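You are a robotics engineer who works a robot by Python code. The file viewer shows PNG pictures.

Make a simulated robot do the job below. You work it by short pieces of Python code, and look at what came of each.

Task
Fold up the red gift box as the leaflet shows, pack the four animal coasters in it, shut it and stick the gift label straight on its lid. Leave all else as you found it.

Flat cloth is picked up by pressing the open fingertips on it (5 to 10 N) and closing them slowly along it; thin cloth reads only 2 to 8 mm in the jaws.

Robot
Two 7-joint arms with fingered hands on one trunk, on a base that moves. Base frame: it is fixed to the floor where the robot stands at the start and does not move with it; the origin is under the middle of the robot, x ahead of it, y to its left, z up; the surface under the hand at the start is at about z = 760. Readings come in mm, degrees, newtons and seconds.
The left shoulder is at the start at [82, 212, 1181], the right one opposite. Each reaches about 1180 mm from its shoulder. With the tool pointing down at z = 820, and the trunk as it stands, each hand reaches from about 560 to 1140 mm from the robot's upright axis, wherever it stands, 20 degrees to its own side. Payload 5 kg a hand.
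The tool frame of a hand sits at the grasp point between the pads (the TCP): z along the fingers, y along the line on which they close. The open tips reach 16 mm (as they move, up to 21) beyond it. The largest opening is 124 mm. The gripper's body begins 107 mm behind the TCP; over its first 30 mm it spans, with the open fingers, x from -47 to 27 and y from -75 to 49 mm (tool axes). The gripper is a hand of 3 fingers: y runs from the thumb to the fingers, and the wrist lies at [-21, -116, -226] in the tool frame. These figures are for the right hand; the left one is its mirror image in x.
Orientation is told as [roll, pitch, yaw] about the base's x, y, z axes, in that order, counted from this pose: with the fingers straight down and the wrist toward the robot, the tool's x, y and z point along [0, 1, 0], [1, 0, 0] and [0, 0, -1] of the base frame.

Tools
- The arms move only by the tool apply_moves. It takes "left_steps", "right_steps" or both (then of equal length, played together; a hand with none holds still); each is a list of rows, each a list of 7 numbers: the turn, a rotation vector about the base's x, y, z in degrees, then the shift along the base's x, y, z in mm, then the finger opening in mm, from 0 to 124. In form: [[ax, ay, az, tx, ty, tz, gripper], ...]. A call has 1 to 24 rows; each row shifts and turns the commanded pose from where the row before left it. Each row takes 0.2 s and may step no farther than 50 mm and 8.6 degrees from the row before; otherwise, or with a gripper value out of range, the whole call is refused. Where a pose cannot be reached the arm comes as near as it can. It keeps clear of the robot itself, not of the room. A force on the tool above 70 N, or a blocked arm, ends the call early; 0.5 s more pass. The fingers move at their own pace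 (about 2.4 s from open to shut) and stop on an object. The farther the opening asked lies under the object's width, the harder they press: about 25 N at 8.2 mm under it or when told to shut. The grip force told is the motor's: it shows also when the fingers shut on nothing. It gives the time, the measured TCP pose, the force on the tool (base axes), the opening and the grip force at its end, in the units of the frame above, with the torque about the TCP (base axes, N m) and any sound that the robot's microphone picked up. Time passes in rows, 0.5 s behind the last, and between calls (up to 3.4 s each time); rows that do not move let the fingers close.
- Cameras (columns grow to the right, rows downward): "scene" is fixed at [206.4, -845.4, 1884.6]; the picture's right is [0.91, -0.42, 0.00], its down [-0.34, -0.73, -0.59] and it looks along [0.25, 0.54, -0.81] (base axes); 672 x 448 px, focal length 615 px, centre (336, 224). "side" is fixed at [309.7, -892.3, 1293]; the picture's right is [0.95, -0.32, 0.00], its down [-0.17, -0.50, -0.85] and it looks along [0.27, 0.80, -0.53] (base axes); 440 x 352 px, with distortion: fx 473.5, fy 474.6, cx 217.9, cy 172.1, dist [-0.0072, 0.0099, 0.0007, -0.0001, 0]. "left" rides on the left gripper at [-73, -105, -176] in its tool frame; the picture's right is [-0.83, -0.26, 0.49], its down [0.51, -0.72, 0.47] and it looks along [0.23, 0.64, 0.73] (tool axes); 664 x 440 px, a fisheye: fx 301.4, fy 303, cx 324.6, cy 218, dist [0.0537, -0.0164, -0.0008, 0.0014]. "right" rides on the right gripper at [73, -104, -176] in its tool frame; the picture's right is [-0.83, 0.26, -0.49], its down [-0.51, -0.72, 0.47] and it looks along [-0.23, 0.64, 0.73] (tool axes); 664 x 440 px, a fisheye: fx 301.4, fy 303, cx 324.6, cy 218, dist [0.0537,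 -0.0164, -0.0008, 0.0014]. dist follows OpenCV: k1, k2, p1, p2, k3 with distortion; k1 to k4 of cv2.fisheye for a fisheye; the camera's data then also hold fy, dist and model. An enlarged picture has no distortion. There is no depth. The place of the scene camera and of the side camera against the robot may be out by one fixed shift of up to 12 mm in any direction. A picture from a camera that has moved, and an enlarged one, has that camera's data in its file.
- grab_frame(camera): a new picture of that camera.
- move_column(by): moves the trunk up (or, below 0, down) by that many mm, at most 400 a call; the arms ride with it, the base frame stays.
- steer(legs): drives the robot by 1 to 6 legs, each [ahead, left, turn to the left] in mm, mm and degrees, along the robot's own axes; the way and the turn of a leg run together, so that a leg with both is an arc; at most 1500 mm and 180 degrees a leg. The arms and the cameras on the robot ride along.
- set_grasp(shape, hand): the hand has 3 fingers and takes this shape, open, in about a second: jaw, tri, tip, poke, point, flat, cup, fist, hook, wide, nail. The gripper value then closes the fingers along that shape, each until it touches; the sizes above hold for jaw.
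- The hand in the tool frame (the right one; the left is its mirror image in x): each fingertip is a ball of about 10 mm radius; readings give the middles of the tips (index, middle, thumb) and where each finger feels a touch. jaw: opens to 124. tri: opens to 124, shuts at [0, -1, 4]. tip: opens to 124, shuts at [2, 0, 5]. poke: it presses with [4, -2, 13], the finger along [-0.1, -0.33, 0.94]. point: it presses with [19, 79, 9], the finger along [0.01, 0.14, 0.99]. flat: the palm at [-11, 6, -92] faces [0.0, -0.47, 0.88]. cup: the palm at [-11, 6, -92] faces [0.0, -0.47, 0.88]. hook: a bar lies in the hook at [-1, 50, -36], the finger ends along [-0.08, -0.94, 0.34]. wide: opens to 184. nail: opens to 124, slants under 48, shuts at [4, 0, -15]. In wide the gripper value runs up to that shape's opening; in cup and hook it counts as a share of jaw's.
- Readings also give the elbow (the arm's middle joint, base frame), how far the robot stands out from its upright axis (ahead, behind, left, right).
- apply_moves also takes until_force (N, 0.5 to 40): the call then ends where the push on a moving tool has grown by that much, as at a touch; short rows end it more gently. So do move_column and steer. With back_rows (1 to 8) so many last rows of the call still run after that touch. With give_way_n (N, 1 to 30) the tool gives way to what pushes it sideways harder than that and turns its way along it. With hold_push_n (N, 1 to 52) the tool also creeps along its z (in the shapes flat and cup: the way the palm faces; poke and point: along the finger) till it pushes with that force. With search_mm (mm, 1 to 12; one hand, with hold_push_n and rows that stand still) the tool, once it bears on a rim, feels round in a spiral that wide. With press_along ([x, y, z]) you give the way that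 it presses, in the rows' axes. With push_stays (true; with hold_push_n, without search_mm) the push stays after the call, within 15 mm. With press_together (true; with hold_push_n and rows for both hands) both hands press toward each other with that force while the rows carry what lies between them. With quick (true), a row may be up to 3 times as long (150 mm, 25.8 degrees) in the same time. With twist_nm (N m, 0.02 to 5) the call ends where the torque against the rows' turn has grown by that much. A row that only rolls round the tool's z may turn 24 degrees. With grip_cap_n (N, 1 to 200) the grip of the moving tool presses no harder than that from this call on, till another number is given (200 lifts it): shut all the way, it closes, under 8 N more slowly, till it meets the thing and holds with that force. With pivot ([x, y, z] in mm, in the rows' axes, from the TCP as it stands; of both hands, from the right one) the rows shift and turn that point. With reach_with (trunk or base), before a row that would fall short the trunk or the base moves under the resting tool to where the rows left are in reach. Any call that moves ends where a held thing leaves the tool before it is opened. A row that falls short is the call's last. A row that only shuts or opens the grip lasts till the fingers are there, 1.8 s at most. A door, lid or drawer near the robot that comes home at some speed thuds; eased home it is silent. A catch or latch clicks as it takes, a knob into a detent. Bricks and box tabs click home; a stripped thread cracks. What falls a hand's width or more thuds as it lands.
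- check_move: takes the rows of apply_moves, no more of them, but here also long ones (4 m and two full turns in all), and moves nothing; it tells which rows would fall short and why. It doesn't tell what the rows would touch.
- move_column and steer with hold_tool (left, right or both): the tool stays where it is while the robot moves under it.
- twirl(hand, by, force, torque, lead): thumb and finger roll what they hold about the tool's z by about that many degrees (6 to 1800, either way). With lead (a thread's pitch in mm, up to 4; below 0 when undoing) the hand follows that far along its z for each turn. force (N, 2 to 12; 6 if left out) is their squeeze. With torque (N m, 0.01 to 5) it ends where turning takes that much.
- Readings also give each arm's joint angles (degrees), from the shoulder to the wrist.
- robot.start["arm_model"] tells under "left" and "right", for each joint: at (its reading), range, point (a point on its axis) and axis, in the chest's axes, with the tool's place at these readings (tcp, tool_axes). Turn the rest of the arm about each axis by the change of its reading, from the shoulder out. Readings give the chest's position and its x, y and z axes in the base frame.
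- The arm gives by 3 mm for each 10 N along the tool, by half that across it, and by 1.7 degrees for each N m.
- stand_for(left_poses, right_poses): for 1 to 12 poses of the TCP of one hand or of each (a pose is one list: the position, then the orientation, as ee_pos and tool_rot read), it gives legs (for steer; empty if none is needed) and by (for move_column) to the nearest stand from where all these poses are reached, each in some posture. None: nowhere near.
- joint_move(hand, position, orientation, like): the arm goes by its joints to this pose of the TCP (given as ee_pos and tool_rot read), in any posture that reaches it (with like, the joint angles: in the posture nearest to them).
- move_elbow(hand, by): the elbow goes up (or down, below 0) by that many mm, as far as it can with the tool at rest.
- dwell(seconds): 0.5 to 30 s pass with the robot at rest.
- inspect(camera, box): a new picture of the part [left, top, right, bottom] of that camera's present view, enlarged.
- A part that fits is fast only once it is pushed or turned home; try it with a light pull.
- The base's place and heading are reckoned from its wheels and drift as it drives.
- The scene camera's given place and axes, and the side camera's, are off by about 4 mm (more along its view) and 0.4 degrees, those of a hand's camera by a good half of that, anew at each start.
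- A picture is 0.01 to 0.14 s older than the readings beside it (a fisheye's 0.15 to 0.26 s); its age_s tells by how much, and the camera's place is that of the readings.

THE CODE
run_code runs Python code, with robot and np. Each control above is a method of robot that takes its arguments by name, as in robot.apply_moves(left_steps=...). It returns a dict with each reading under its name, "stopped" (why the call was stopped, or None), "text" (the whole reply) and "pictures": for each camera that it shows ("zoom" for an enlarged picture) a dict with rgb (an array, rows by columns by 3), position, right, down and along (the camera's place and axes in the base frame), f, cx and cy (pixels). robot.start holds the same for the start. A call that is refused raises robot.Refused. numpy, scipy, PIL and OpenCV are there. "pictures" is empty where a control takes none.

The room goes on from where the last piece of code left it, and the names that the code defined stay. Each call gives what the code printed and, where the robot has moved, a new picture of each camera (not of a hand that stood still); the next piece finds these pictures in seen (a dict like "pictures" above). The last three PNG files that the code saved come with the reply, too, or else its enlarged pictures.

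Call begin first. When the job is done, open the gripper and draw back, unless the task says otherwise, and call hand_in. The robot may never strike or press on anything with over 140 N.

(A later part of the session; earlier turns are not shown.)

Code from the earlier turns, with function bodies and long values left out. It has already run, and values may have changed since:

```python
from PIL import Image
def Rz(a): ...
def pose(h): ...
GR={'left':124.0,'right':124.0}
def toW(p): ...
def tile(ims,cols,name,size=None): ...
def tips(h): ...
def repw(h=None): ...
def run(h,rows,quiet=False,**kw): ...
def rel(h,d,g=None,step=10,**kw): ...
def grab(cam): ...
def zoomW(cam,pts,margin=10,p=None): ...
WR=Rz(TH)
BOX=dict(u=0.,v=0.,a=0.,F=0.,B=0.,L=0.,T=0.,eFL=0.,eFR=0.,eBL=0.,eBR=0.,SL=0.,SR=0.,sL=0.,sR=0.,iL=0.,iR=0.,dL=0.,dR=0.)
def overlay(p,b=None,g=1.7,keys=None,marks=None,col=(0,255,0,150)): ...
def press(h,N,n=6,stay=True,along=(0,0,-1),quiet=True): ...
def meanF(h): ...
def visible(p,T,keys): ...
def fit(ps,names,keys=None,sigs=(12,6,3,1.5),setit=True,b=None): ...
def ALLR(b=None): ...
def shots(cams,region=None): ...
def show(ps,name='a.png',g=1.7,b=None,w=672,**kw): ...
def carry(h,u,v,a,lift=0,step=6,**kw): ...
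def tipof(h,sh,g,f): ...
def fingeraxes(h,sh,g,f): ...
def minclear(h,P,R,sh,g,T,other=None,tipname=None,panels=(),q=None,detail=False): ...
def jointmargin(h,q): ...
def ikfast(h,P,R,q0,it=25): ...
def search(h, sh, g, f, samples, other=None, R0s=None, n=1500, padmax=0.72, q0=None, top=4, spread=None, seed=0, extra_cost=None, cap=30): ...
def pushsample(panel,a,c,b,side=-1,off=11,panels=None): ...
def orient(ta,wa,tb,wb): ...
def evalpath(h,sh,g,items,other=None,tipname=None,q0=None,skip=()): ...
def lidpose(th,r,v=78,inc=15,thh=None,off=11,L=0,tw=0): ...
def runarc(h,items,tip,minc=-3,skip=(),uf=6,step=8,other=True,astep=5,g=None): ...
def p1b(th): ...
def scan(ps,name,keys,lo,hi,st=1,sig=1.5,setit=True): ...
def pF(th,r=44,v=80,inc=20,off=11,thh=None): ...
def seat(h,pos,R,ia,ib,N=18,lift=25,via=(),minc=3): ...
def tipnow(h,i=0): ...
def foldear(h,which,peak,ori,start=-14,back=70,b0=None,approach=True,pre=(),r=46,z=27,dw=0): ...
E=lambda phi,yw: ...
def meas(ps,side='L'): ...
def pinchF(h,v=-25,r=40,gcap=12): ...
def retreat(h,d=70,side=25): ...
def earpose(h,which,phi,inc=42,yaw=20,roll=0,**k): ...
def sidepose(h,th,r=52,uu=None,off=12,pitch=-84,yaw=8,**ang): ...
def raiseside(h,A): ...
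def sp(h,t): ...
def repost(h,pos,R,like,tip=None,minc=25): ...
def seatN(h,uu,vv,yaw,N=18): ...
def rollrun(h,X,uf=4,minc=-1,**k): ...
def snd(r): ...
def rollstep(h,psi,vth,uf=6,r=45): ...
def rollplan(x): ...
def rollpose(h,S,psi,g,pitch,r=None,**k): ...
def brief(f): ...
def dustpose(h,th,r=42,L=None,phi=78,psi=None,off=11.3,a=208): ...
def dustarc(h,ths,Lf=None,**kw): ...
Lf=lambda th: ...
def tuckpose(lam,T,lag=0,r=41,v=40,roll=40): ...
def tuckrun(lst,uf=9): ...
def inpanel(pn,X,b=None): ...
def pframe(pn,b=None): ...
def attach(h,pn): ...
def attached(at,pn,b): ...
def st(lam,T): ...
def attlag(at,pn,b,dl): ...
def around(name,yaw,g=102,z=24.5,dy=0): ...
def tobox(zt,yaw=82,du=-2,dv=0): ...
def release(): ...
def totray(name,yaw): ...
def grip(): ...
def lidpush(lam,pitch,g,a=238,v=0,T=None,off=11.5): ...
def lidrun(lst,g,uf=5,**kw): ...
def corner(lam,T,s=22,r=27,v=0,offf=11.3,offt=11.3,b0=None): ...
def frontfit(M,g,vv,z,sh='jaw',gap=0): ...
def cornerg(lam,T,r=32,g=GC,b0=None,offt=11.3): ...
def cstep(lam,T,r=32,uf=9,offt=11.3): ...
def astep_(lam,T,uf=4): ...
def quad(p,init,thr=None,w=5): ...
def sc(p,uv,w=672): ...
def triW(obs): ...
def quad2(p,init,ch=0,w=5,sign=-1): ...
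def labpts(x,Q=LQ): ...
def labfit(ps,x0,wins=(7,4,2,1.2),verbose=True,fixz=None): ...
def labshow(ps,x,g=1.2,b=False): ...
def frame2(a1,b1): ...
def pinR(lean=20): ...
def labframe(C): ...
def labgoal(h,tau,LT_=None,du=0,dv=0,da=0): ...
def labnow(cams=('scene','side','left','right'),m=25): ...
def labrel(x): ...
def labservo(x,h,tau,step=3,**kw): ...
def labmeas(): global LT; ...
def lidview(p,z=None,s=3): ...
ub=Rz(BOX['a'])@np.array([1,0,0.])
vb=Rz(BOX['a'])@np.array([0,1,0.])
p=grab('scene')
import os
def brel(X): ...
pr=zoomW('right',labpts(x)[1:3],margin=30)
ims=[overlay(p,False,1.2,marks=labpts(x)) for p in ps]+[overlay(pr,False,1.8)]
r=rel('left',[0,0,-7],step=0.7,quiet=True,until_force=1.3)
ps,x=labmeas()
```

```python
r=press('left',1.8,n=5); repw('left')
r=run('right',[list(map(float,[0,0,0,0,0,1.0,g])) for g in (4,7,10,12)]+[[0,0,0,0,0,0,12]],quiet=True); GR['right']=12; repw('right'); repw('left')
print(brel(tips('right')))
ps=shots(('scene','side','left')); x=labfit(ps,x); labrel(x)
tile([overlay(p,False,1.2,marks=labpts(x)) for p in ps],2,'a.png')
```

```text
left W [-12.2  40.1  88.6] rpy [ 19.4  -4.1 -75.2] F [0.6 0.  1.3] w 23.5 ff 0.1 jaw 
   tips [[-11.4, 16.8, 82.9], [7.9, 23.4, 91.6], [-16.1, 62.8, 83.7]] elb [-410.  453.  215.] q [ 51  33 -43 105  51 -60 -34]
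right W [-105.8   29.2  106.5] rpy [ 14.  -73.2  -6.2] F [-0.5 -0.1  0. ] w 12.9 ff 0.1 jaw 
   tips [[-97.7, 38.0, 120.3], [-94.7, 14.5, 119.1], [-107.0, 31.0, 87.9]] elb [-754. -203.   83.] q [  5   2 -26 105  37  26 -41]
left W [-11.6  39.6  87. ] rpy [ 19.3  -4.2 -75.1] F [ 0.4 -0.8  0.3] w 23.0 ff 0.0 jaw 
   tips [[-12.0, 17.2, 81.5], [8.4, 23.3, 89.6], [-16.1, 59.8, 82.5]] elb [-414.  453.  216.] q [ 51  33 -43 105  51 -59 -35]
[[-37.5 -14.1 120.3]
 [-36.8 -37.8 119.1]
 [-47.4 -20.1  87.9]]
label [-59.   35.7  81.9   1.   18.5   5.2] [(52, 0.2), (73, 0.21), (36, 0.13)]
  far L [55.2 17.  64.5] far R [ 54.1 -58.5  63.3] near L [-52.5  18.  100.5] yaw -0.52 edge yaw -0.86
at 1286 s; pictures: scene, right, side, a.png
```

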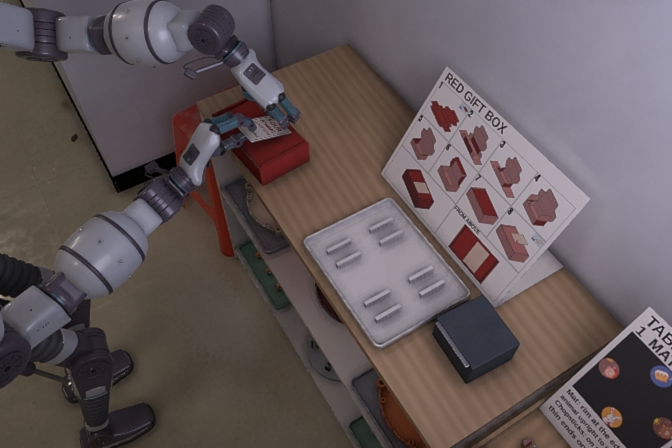

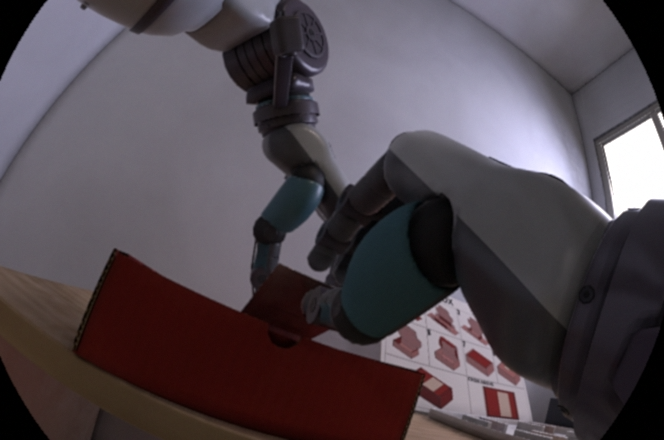

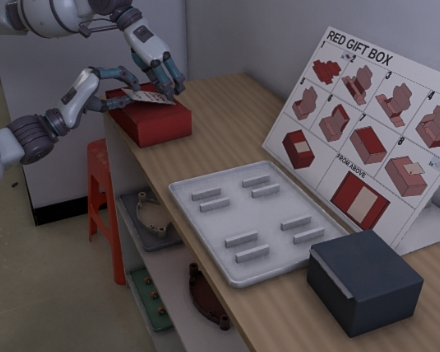

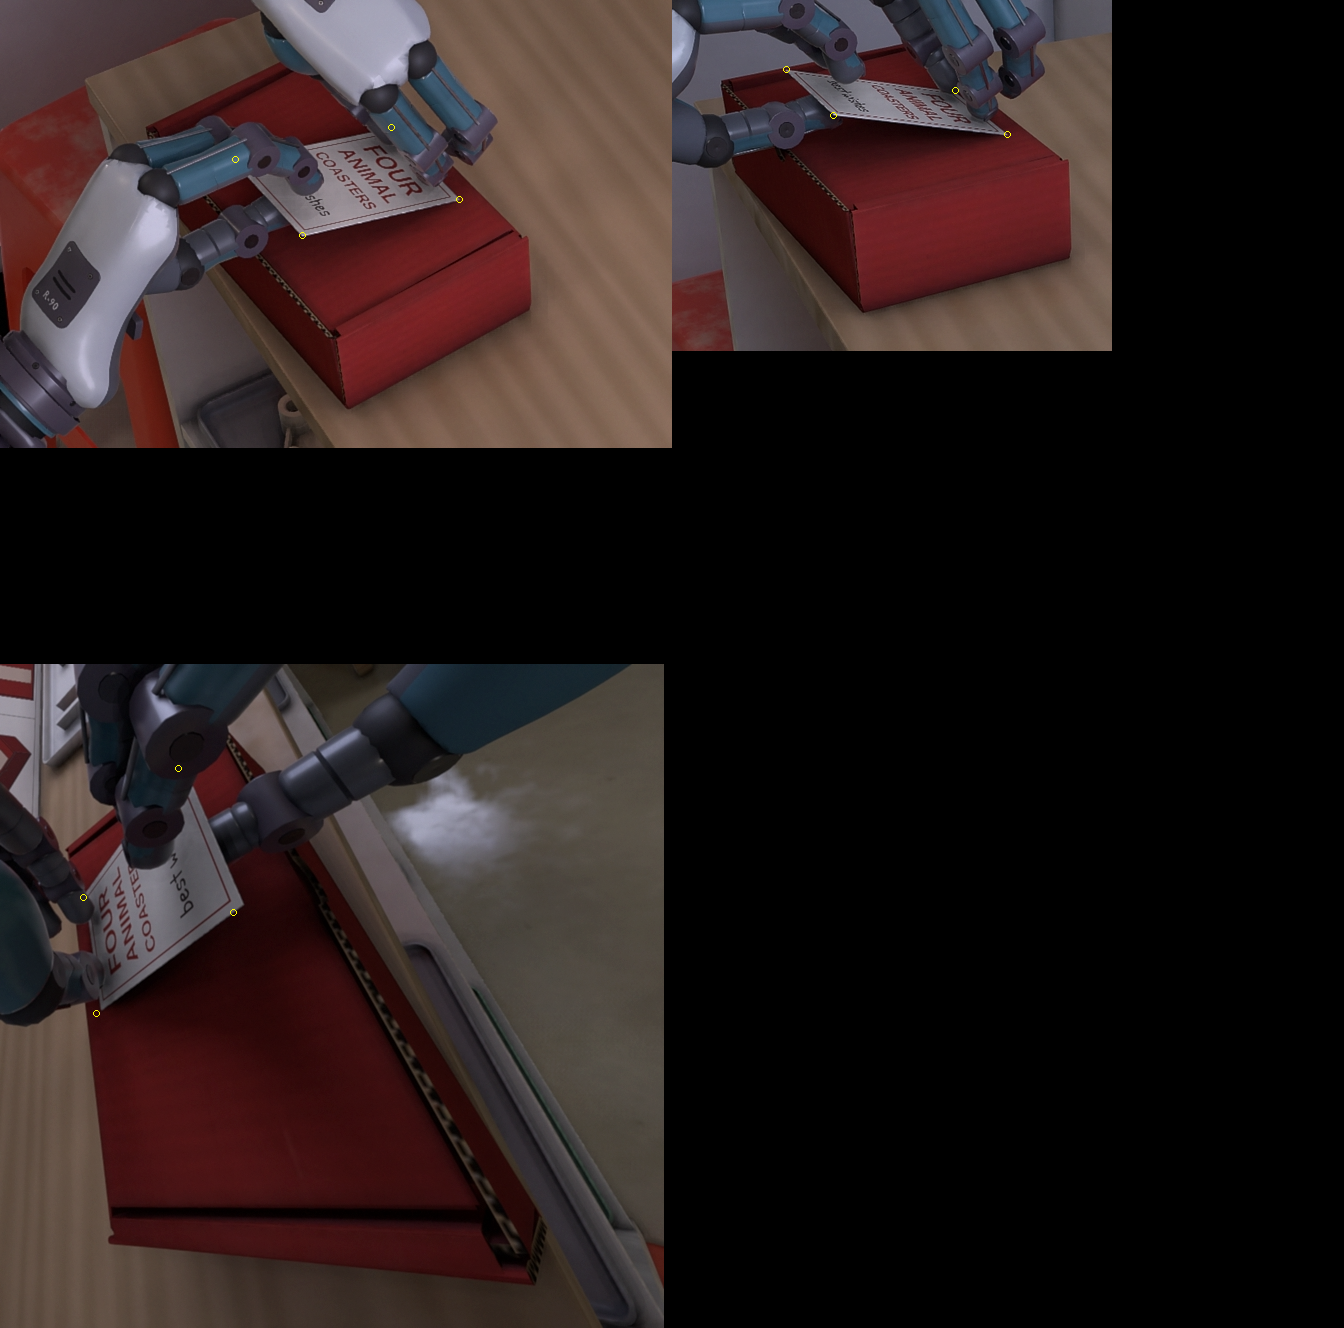

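```python
r=press('left',2.2,n=5); repw('left'); print(meanF('left'))
r=rel('right',-10*ub,step=1.25,quiet=True); repw('right'); repw('left')
ps=shots(('scene','side','left')); x0=x.copy(); x=labfit(ps,x0); labrel(x)
print(brel(tips('right')))
tile([overlay(p,False,1.2,marks=labpts(x)) for p in ps],2,'a.png')
```

```text
left W [-12.   39.6  87.1] rpy [ 19.3  -4.2 -75.1] F [ 2.  -0.1  1. ] w 24.7 ff 0.1 jaw 
   tips [[-11.7, 16.7, 82.7], [8.0, 23.2, 89.7], [-17.2, 62.5, 81.7]] elb [-414.  453.  216.] q [ 51  33 -43 105  51 -60 -34]
[ 0.6 -0.4  1.8]
right W [-114.3   28.   106.5] rpy [ 14.  -73.3  -6.1] F [-0.6  0.2 -1.4] w 12.2 ff 0.1 jaw 
   tips [[-106.2, 36.8, 120.3], [-103.2, 13.3, 119.1], [-115.4, 29.8, 87.9]] elb [-766. -203.   83.] q [  4   2 -26 106  37  27 -41]
left W [-12.   39.6  86.9] rpy [ 19.5  -4.1 -75. ] F [0.1 0.8 1.4] w 25.5 ff 0.0 jaw 
   tips [[-12.4, 17.1, 81.2], [8.1, 23.2, 89.5], [-16.7, 61.9, 82.2]] elb [-414.  453.  216.] q [ 51  33 -43 105  51 -59 -34]
label [-61.5  35.9  80.5   0.9  16.8   5.5] [(58, 0.31), (71, 0.25), (28, 0.14)]
  far L [53.  17.7 64.7] far R [ 52.3 -57.8  63.5] near L [-55.7  18.2  97.5] yaw -0.26 edge yaw -0.53
[[-46.1 -14.5 120.3]
 [-45.4 -38.1 119.1]
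 [-55.9 -20.5  87.9]]
at 1290 s; pictures: scene, right, left, side, a.png
```

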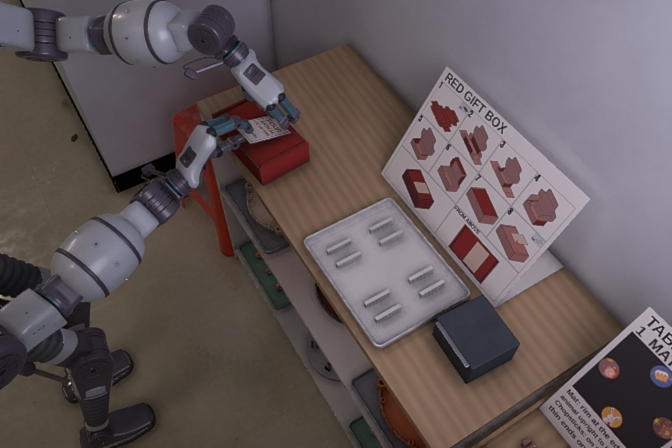

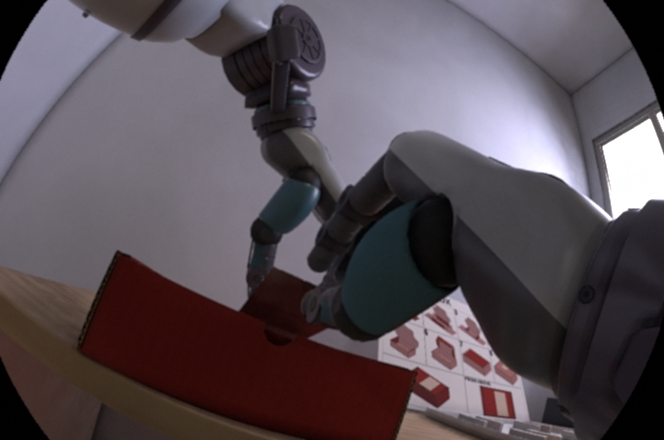

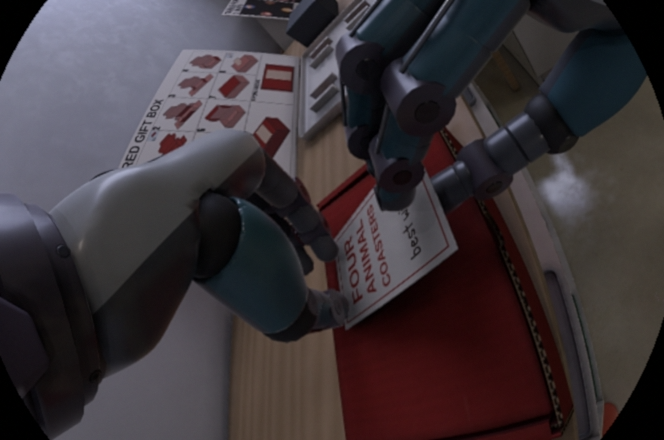

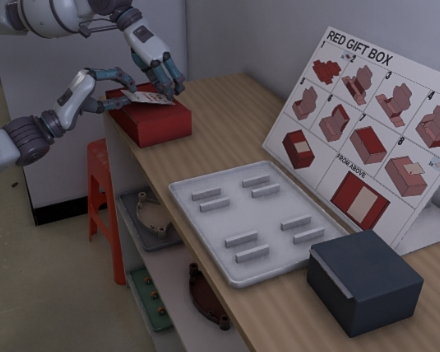

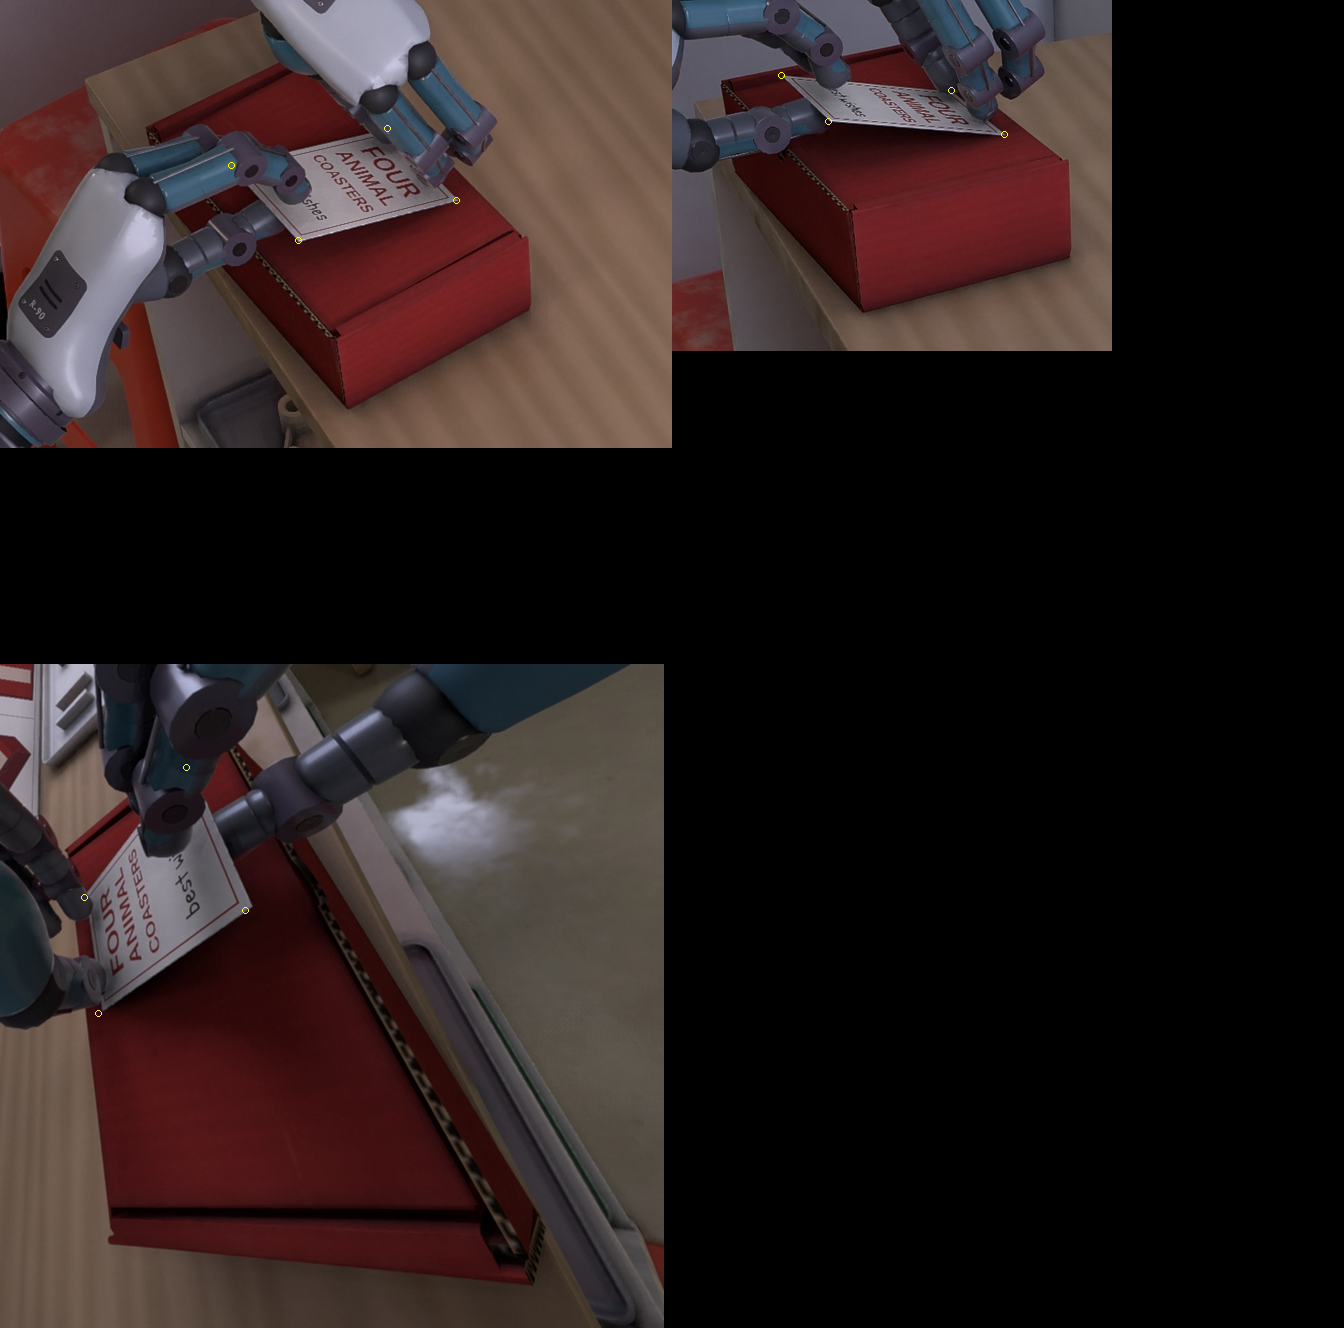

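```python
r=rel('left',[0,0,3.5],step=2,quiet=True); repw('left')
r=rel('right',6*ub,step=1.5,quiet=True); repw('right')
ps=shots(('scene','side','left')); fit(ps,['u','v','a'],keys=['base','F','B','SL','SR','sL','sR'],sigs=(2,1.2))
x0=x.copy(); x0[:2]+=3*ub[:2]; x=labfit(ps,x0); labrel(x)
print(brel(tips('right')),brel(tips('left')))
tile([overlay(p,False,1.2,marks=labpts(x)) for p in ps],2,'a.png')
```

```text
left W [-12.2  40.4  91.1] rpy [ 19.4  -4.2 -75.1] F [ 0.3 -0.2  0. ] w 24.2 ff 0.0 jaw 
   tips [[-12.6, 17.9, 85.4], [7.8, 24.0, 93.8], [-17.0, 62.3, 85.9]] elb [-412.  452.  216.] q [ 51  33 -43 105  51 -60 -34]
right W [-108.    29.2  106.8] rpy [ 13.9 -73.3  -6.1] F [ 0.8 -0.5 -0.1] w 12.2 ff 0.1 jaw 
   tips [[-99.8, 37.9, 120.6], [-96.8, 14.5, 119.4], [-109.5, 30.7, 89.0]] elb [-756. -203.   83.] q [  5   2 -26 105  37  26 -41]
fit {'u': -62.1, 'v': 55.4, 'a': 5.9} score 930
label [-60.9  36.9  81.7   0.6  18.7   4.8] [(60, 0.49), (89, 0.16), (52, 0.53)]
  far L [53.9 18.2 64. ] far R [ 52.1 -57.3  63.2] near L [-53.6  20.4 100.3] yaw -1.10 edge yaw -1.37
[[-39.3 -13.4 120.6]
 [-38.8 -37.1 119.4]
 [-49.7 -19.6  89. ]] [[ 45.5 -42.2  85.4]
 [ 66.5 -38.2  93.8]
 [ 45.8   2.4  85.9]]
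at 1292 s; pictures: scene, right, left, side, a.png
```

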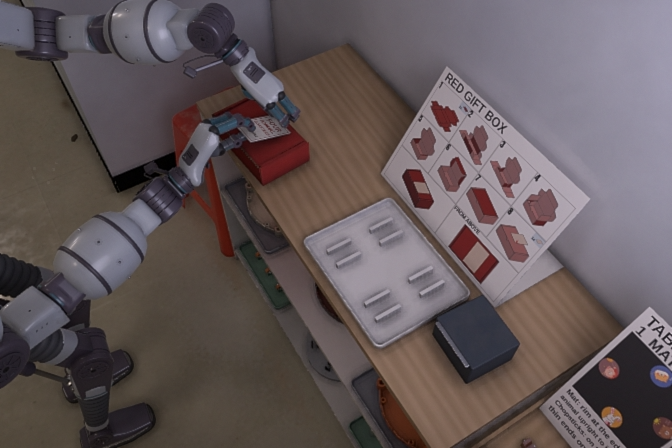

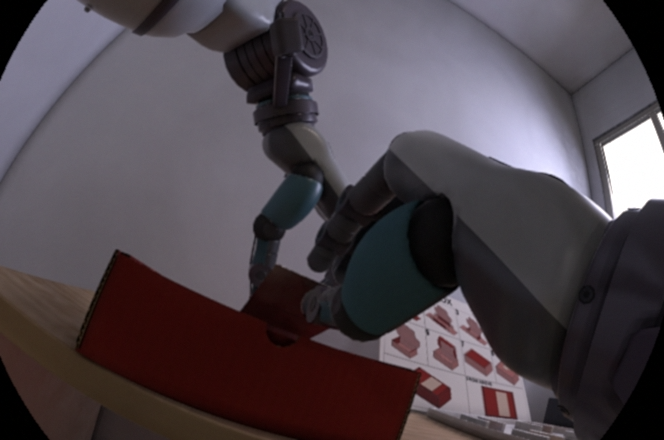

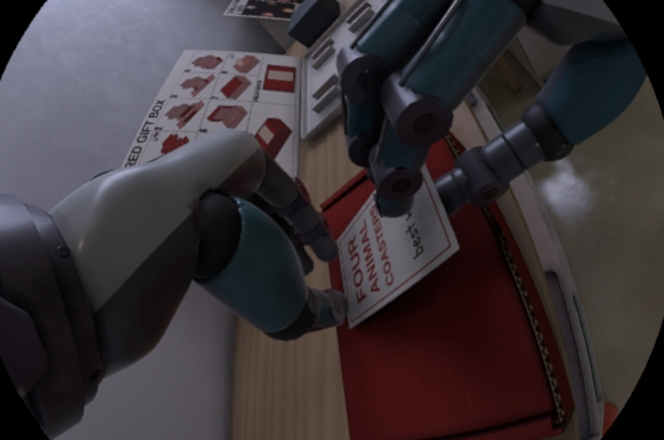

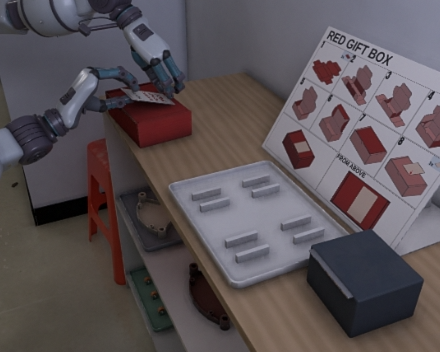

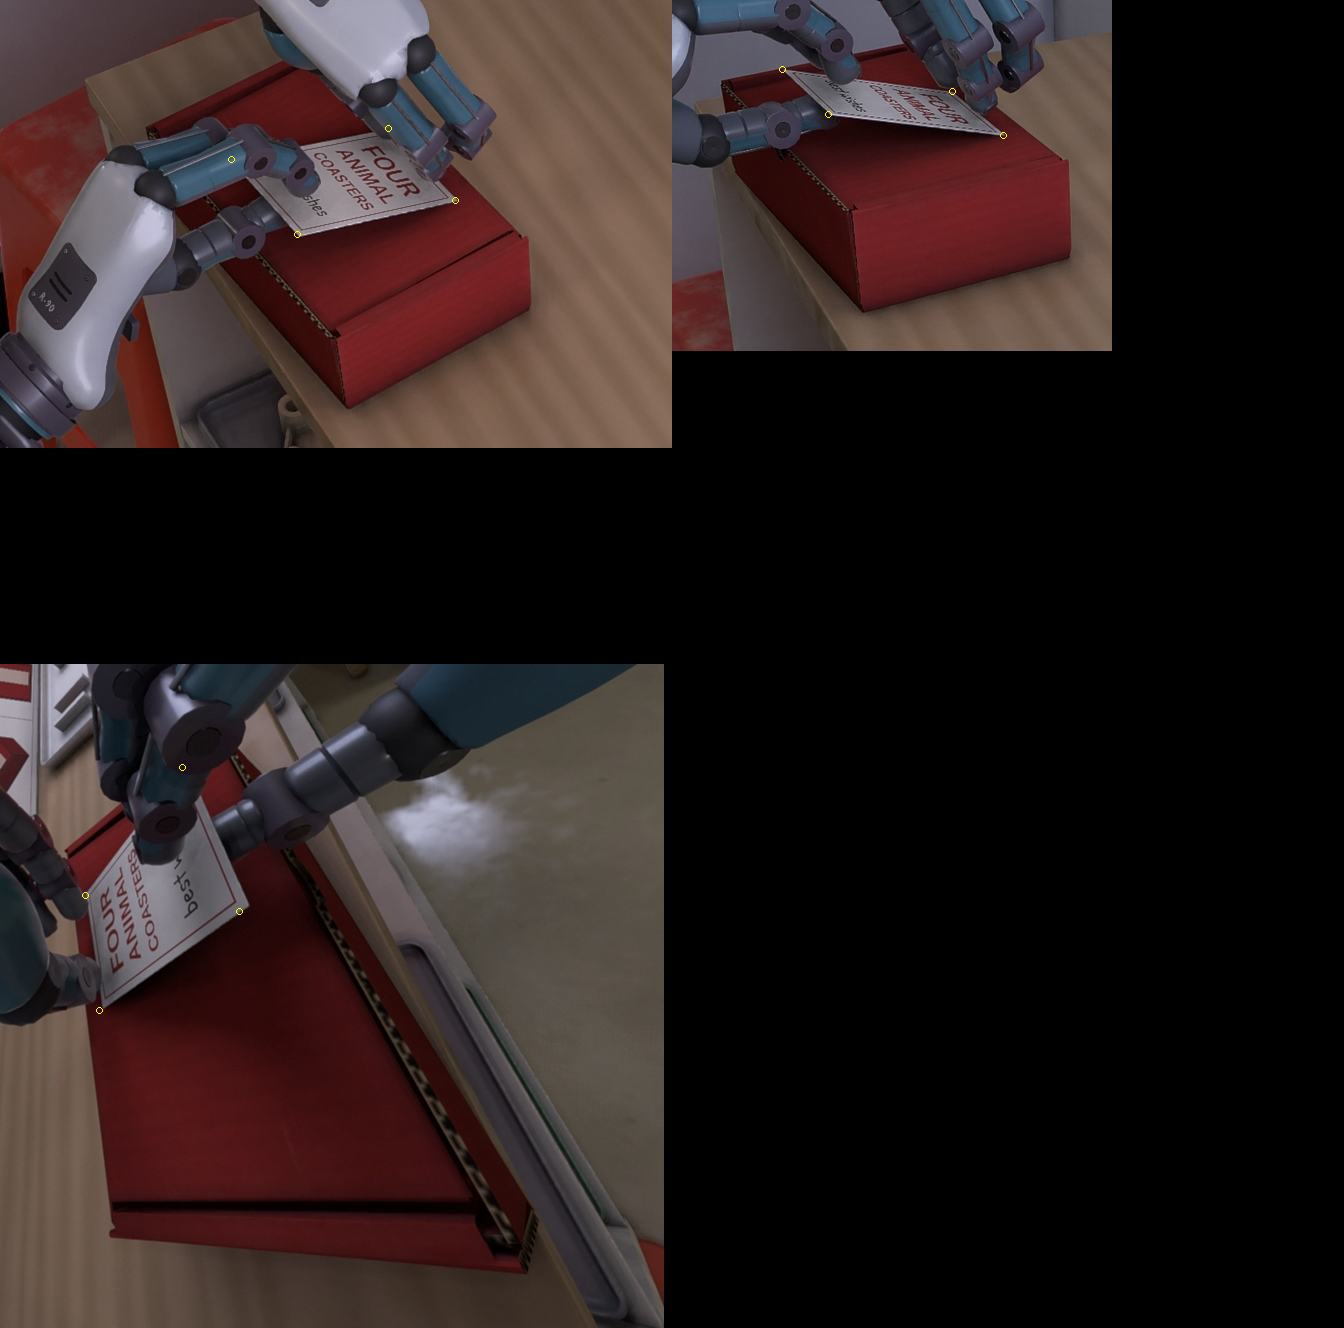

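```python
r=rel('left',[0,0,10],step=5,quiet=True); repw('left')
rows=[list(map(float,[0,0,0,0,0,-1.1,g])) for g in (8,4,0,0)]+[[0,0,0,0,0,0,0]]*4
r=run('right',rows,quiet=True,grip_cap_n=8); GR['right']=0; repw('right')
ps=shots(('scene','side','left')); x=labfit(ps,x); labrel(x)
P,R=pose('right'); LT=(labpts(x)-toW(P))@(WR.T@R)
print(brel(tips('right')))
tile([overlay(p,False,1.2,marks=labpts(x)) for p in ps],2,'a.png')
```

```text
left W [-12.7  40.8 102.5] rpy [ 19.4  -4.2 -75.1] F [ 0.3 -0.4  0. ] w 24.2 ff 0.1 jaw 
   tips [[-13.1, 18.2, 96.8], [7.4, 24.4, 105.2], [-17.4, 62.7, 97.3]] elb [-410.  454.  220.] q [ 51  33 -43 106  51 -61 -34]
right W [-109.4   29.3  101.8] rpy [ 13.9 -73.3  -6.1] F [-0.9 -1.3  0. ] w 0.0 ff 8.1 jaw 
   tips [[-103.6, 37.8, 107.7], [-100.4, 14.5, 106.9], [-108.8, 29.5, 92.6]] elb [-755. -206.   81.] q [  5   2 -26 105  37  27 -40]
label [-58.4  34.9  83.1   3.   18.6   3.7] [(61, 0.28), (68, 0.15), (49, 0.1)]
  far L [57.5 14.8 66.9] far R [ 53.3 -60.5  63.1] near L [-50.   19.1 103. ] yaw -2.15 edge yaw -3.22
[[-43.1 -13.1 107.7]
 [-42.3 -36.7 106.9]
 [-49.1 -20.8  92.6]]
at 1295 s; pictures: scene, right, left, side, a.png
```

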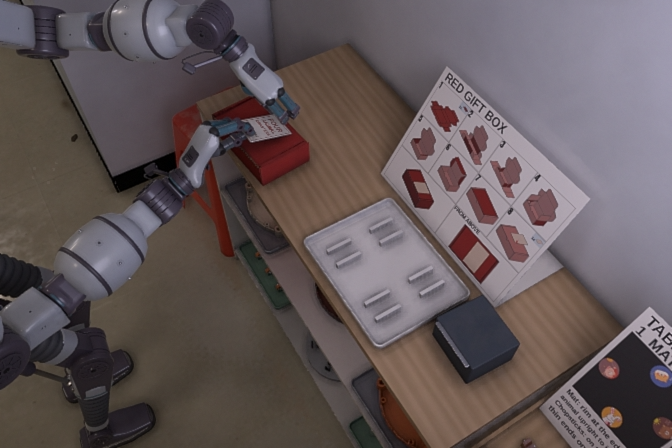

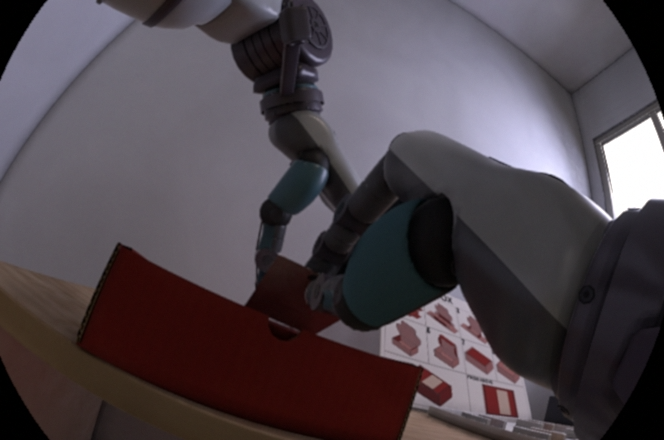

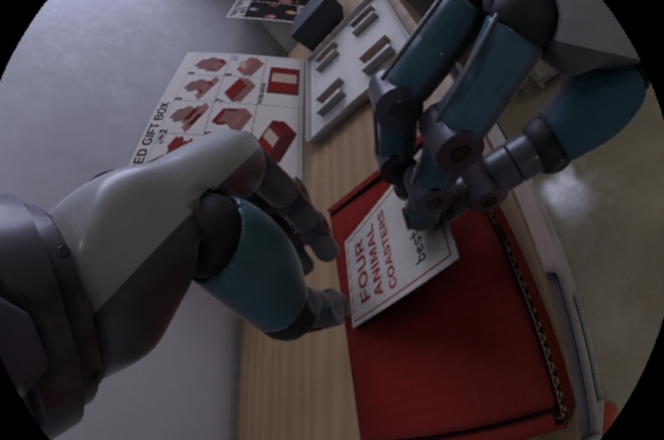

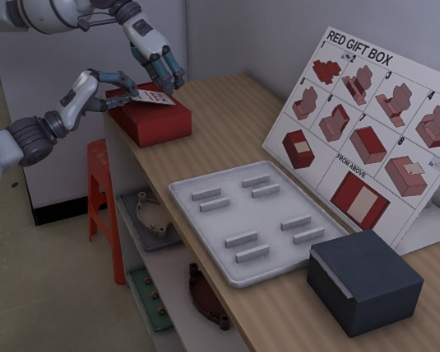

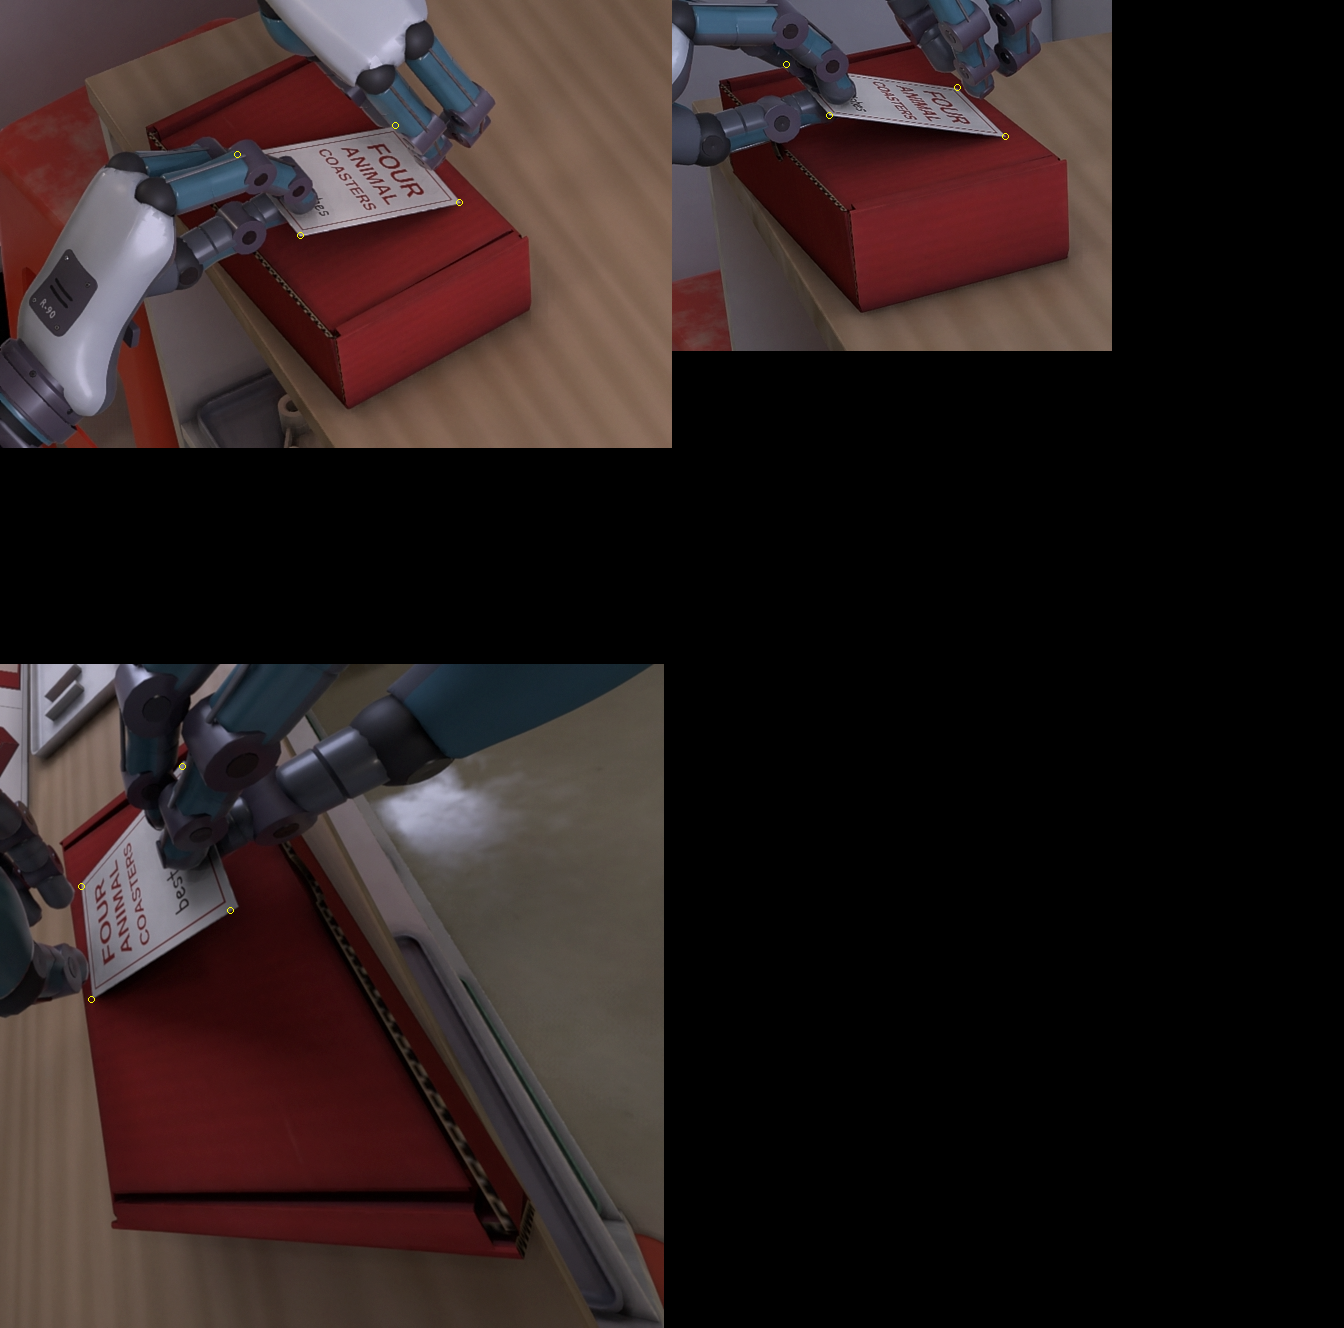

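```python
r=rel('right',[0,0,5],step=2.5,quiet=True)
ps,x=labmeas()
r=labservo(x,3.0,19.0); ps,x=labmeas(); repw('right')
r=labservo(x,1.5,19.0); ps,x=labmeas(); repw('right')
print(brel(tips('right')))
tile([overlay(p,False,1.2,marks=labpts(x)) for p in ps],2,'a.png')
```

```text
fit {'u': -61.7, 'v': 55.8, 'a': 5.7} score 841
label [-58.6  35.6  86.1   2.9  19.6   4.1] [(56, 0.36), (69, 0.18), (55, 0.33)]
  far L [56.3 15.7 68.9] far R [ 52.9 -59.6  65.2] near L [-50.6  18.7 107. ] yaw -1.53 edge yaw -2.62
  shift [ 1.7 -0.5 -0.1] turn [-2.7 -0.9  2.6]
fit {'u': -61.7, 'v': 55.9, 'a': 5.7} score 841
label [-57.4  34.6  88.    0.2  19.1   5.3] [(57, 0.26), (67, 0.18), (47, 0.13)]
  far L [56.2 15.8 69.7] far R [ 55.6 -59.7  69.3] near L [-51.1  16.5 106.7] yaw -0.37 edge yaw -0.47
right W [-107.8   27.7  107.2] rpy [  4.4 -73.9   5.6] F [-1.  -0.5  0.1] w 0.0 ff 7.9 jaw 
   tips [[-102.6, 36.7, 112.7], [-98.3, 13.4, 113.1], [-107.2, 27.5, 98.0]] elb [-747. -225.   83.] q [  6   5 -27 106  36  25 -40]
  shift [ 0.5  1.5 -3.3] turn [-0.2 -0.1  0.5]
fit {'u': -61.7, 'v': 55.9, 'a': 5.6} score 838
label [-57.1  37.3  83.9  -0.   18.8   6. ] [(63, 0.28), (67, 0.15), (48, 0.11)]
  far L [56.2 19.1 65.5] far R [ 56.7 -56.4  65.6] near L [-51.2  18.4 102.1] yaw 0.34 edge yaw 0.38
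right W [-108.8   28.6  104.8] rpy [  3.3 -74.4   7. ] F [ 0.5 -0.3 -0.3] w 0.0 ff 7.5 jaw 
   tips [[-103.7, 37.6, 110.3], [-99.3, 14.5, 110.8], [-108.1, 28.3, 95.6]] elb [-745. -235.   85.] q [  6   6 -27 105  36  26 -39]
[[-43.6 -14.1 110.3]
 [-41.5 -37.6 110.8]
 [-48.9 -22.9  95.6]]
at 1297 s; pictures: scene, right, side, a.png
```

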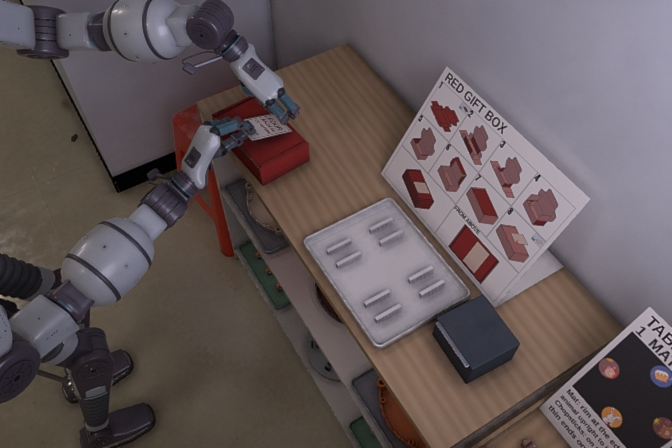

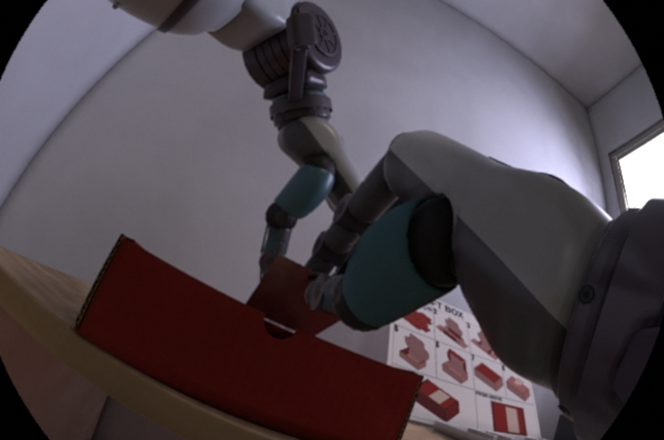

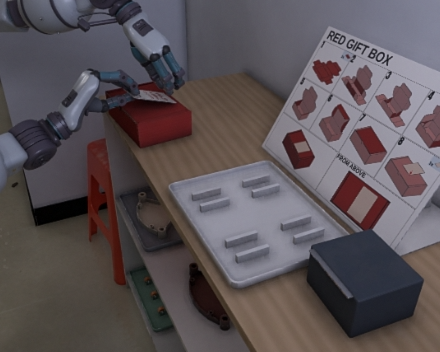

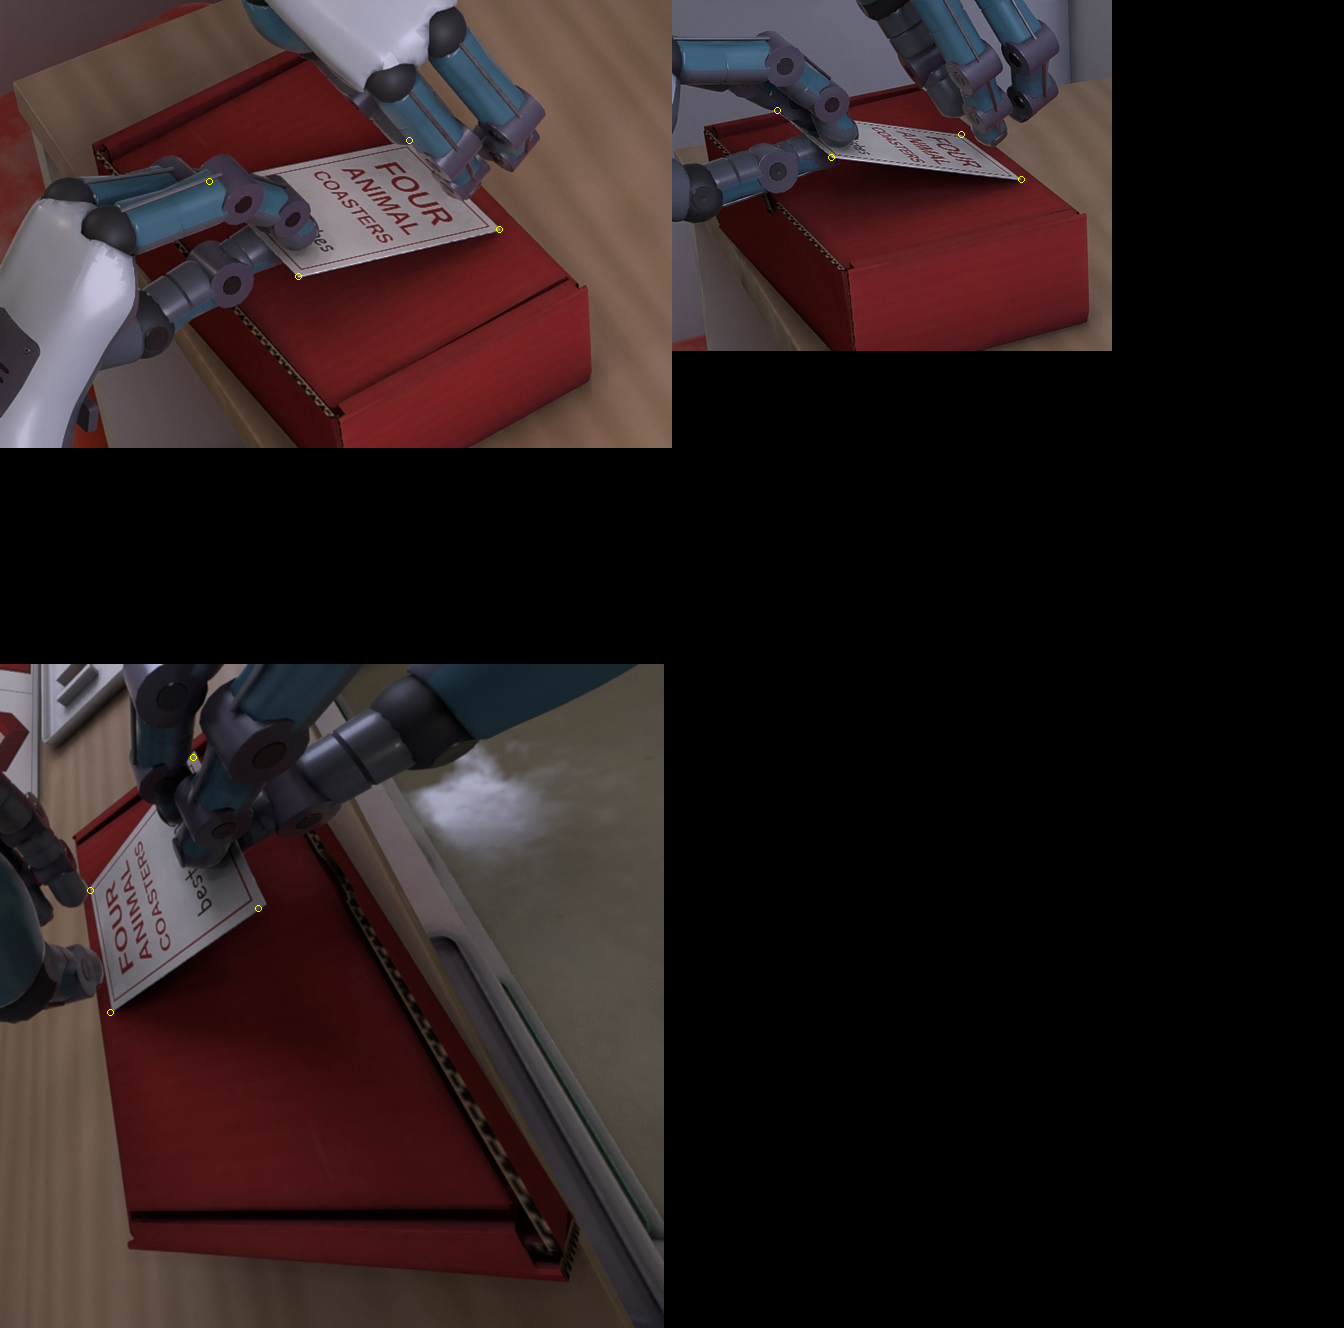

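```python
r=rel('right',1.6*ub-0.7*vb+[0,0,-2.2],step=1,quiet=True); ps,x=labmeas(); repw('right')
r=run('right',[list(map(float,[0,0,0,0,0,0.8,g])) for g in (4,7,10,12)]+[[0,0,0,0,0,0,12]],quiet=True); GR['right']=12; repw('right')
ps=shots(('scene','side','left')); x=labfit(ps,x); labrel(x)
print(brel(tips('right')))
tile([overlay(p,False,1.2,marks=labpts(x)) for p in ps],2,'a.png')
```

```text
fit {'u': -61.8, 'v': 56.0, 'a': 5.6} score 824
label [-55.5  37.6  82.8  -0.1  18.8   6.1] [(60, 0.29), (66, 0.13), (48, 0.09)]
  far L [57.8 19.2 64.4] far R [ 58.5 -56.3  64.5] near L [-49.6  18.3 101. ] yaw 0.44 edge yaw 0.49
right W [-105.    28.9  101.3] rpy [  3.3 -74.4   7. ] F [ 0.3  0.5 -0.4] w 0.0 ff 7.8 jaw 
   tips [[-99.8, 38.0, 106.8], [-95.4, 14.8, 107.3], [-104.3, 28.7, 92.1]] elb [-742. -231.   82.] q [  7   6 -27 104  36  26 -39]
right W [-105.7   27.6  103.4] rpy [  3.4 -74.3   7. ] F [-0.4 -0.6 -0.2] w 12.4 ff 0.1 jaw 
   tips [[-98.6, 37.9, 116.6], [-94.2, 13.2, 117.0], [-106.3, 28.2, 86.8]] elb [-743. -231.   82.] q [  7   6 -27 105  36  26 -39]
label [-55.8  36.4  80.8   0.8  17.    6.7] [(68, 0.38), (93, 0.19), (48, 0.17)]
  far L [57.7 18.7 64.7] far R [ 58.9 -56.8  63.7] near L [-50.8  16.6  97.9] yaw 1.05 edge yaw 0.87
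[[-38.4 -14.4 116.6]
 [-36.5 -39.4 117. ]
 [-47.1 -23.3  86.8]]
at 1300 s; pictures: scene, right, side, a.png
```

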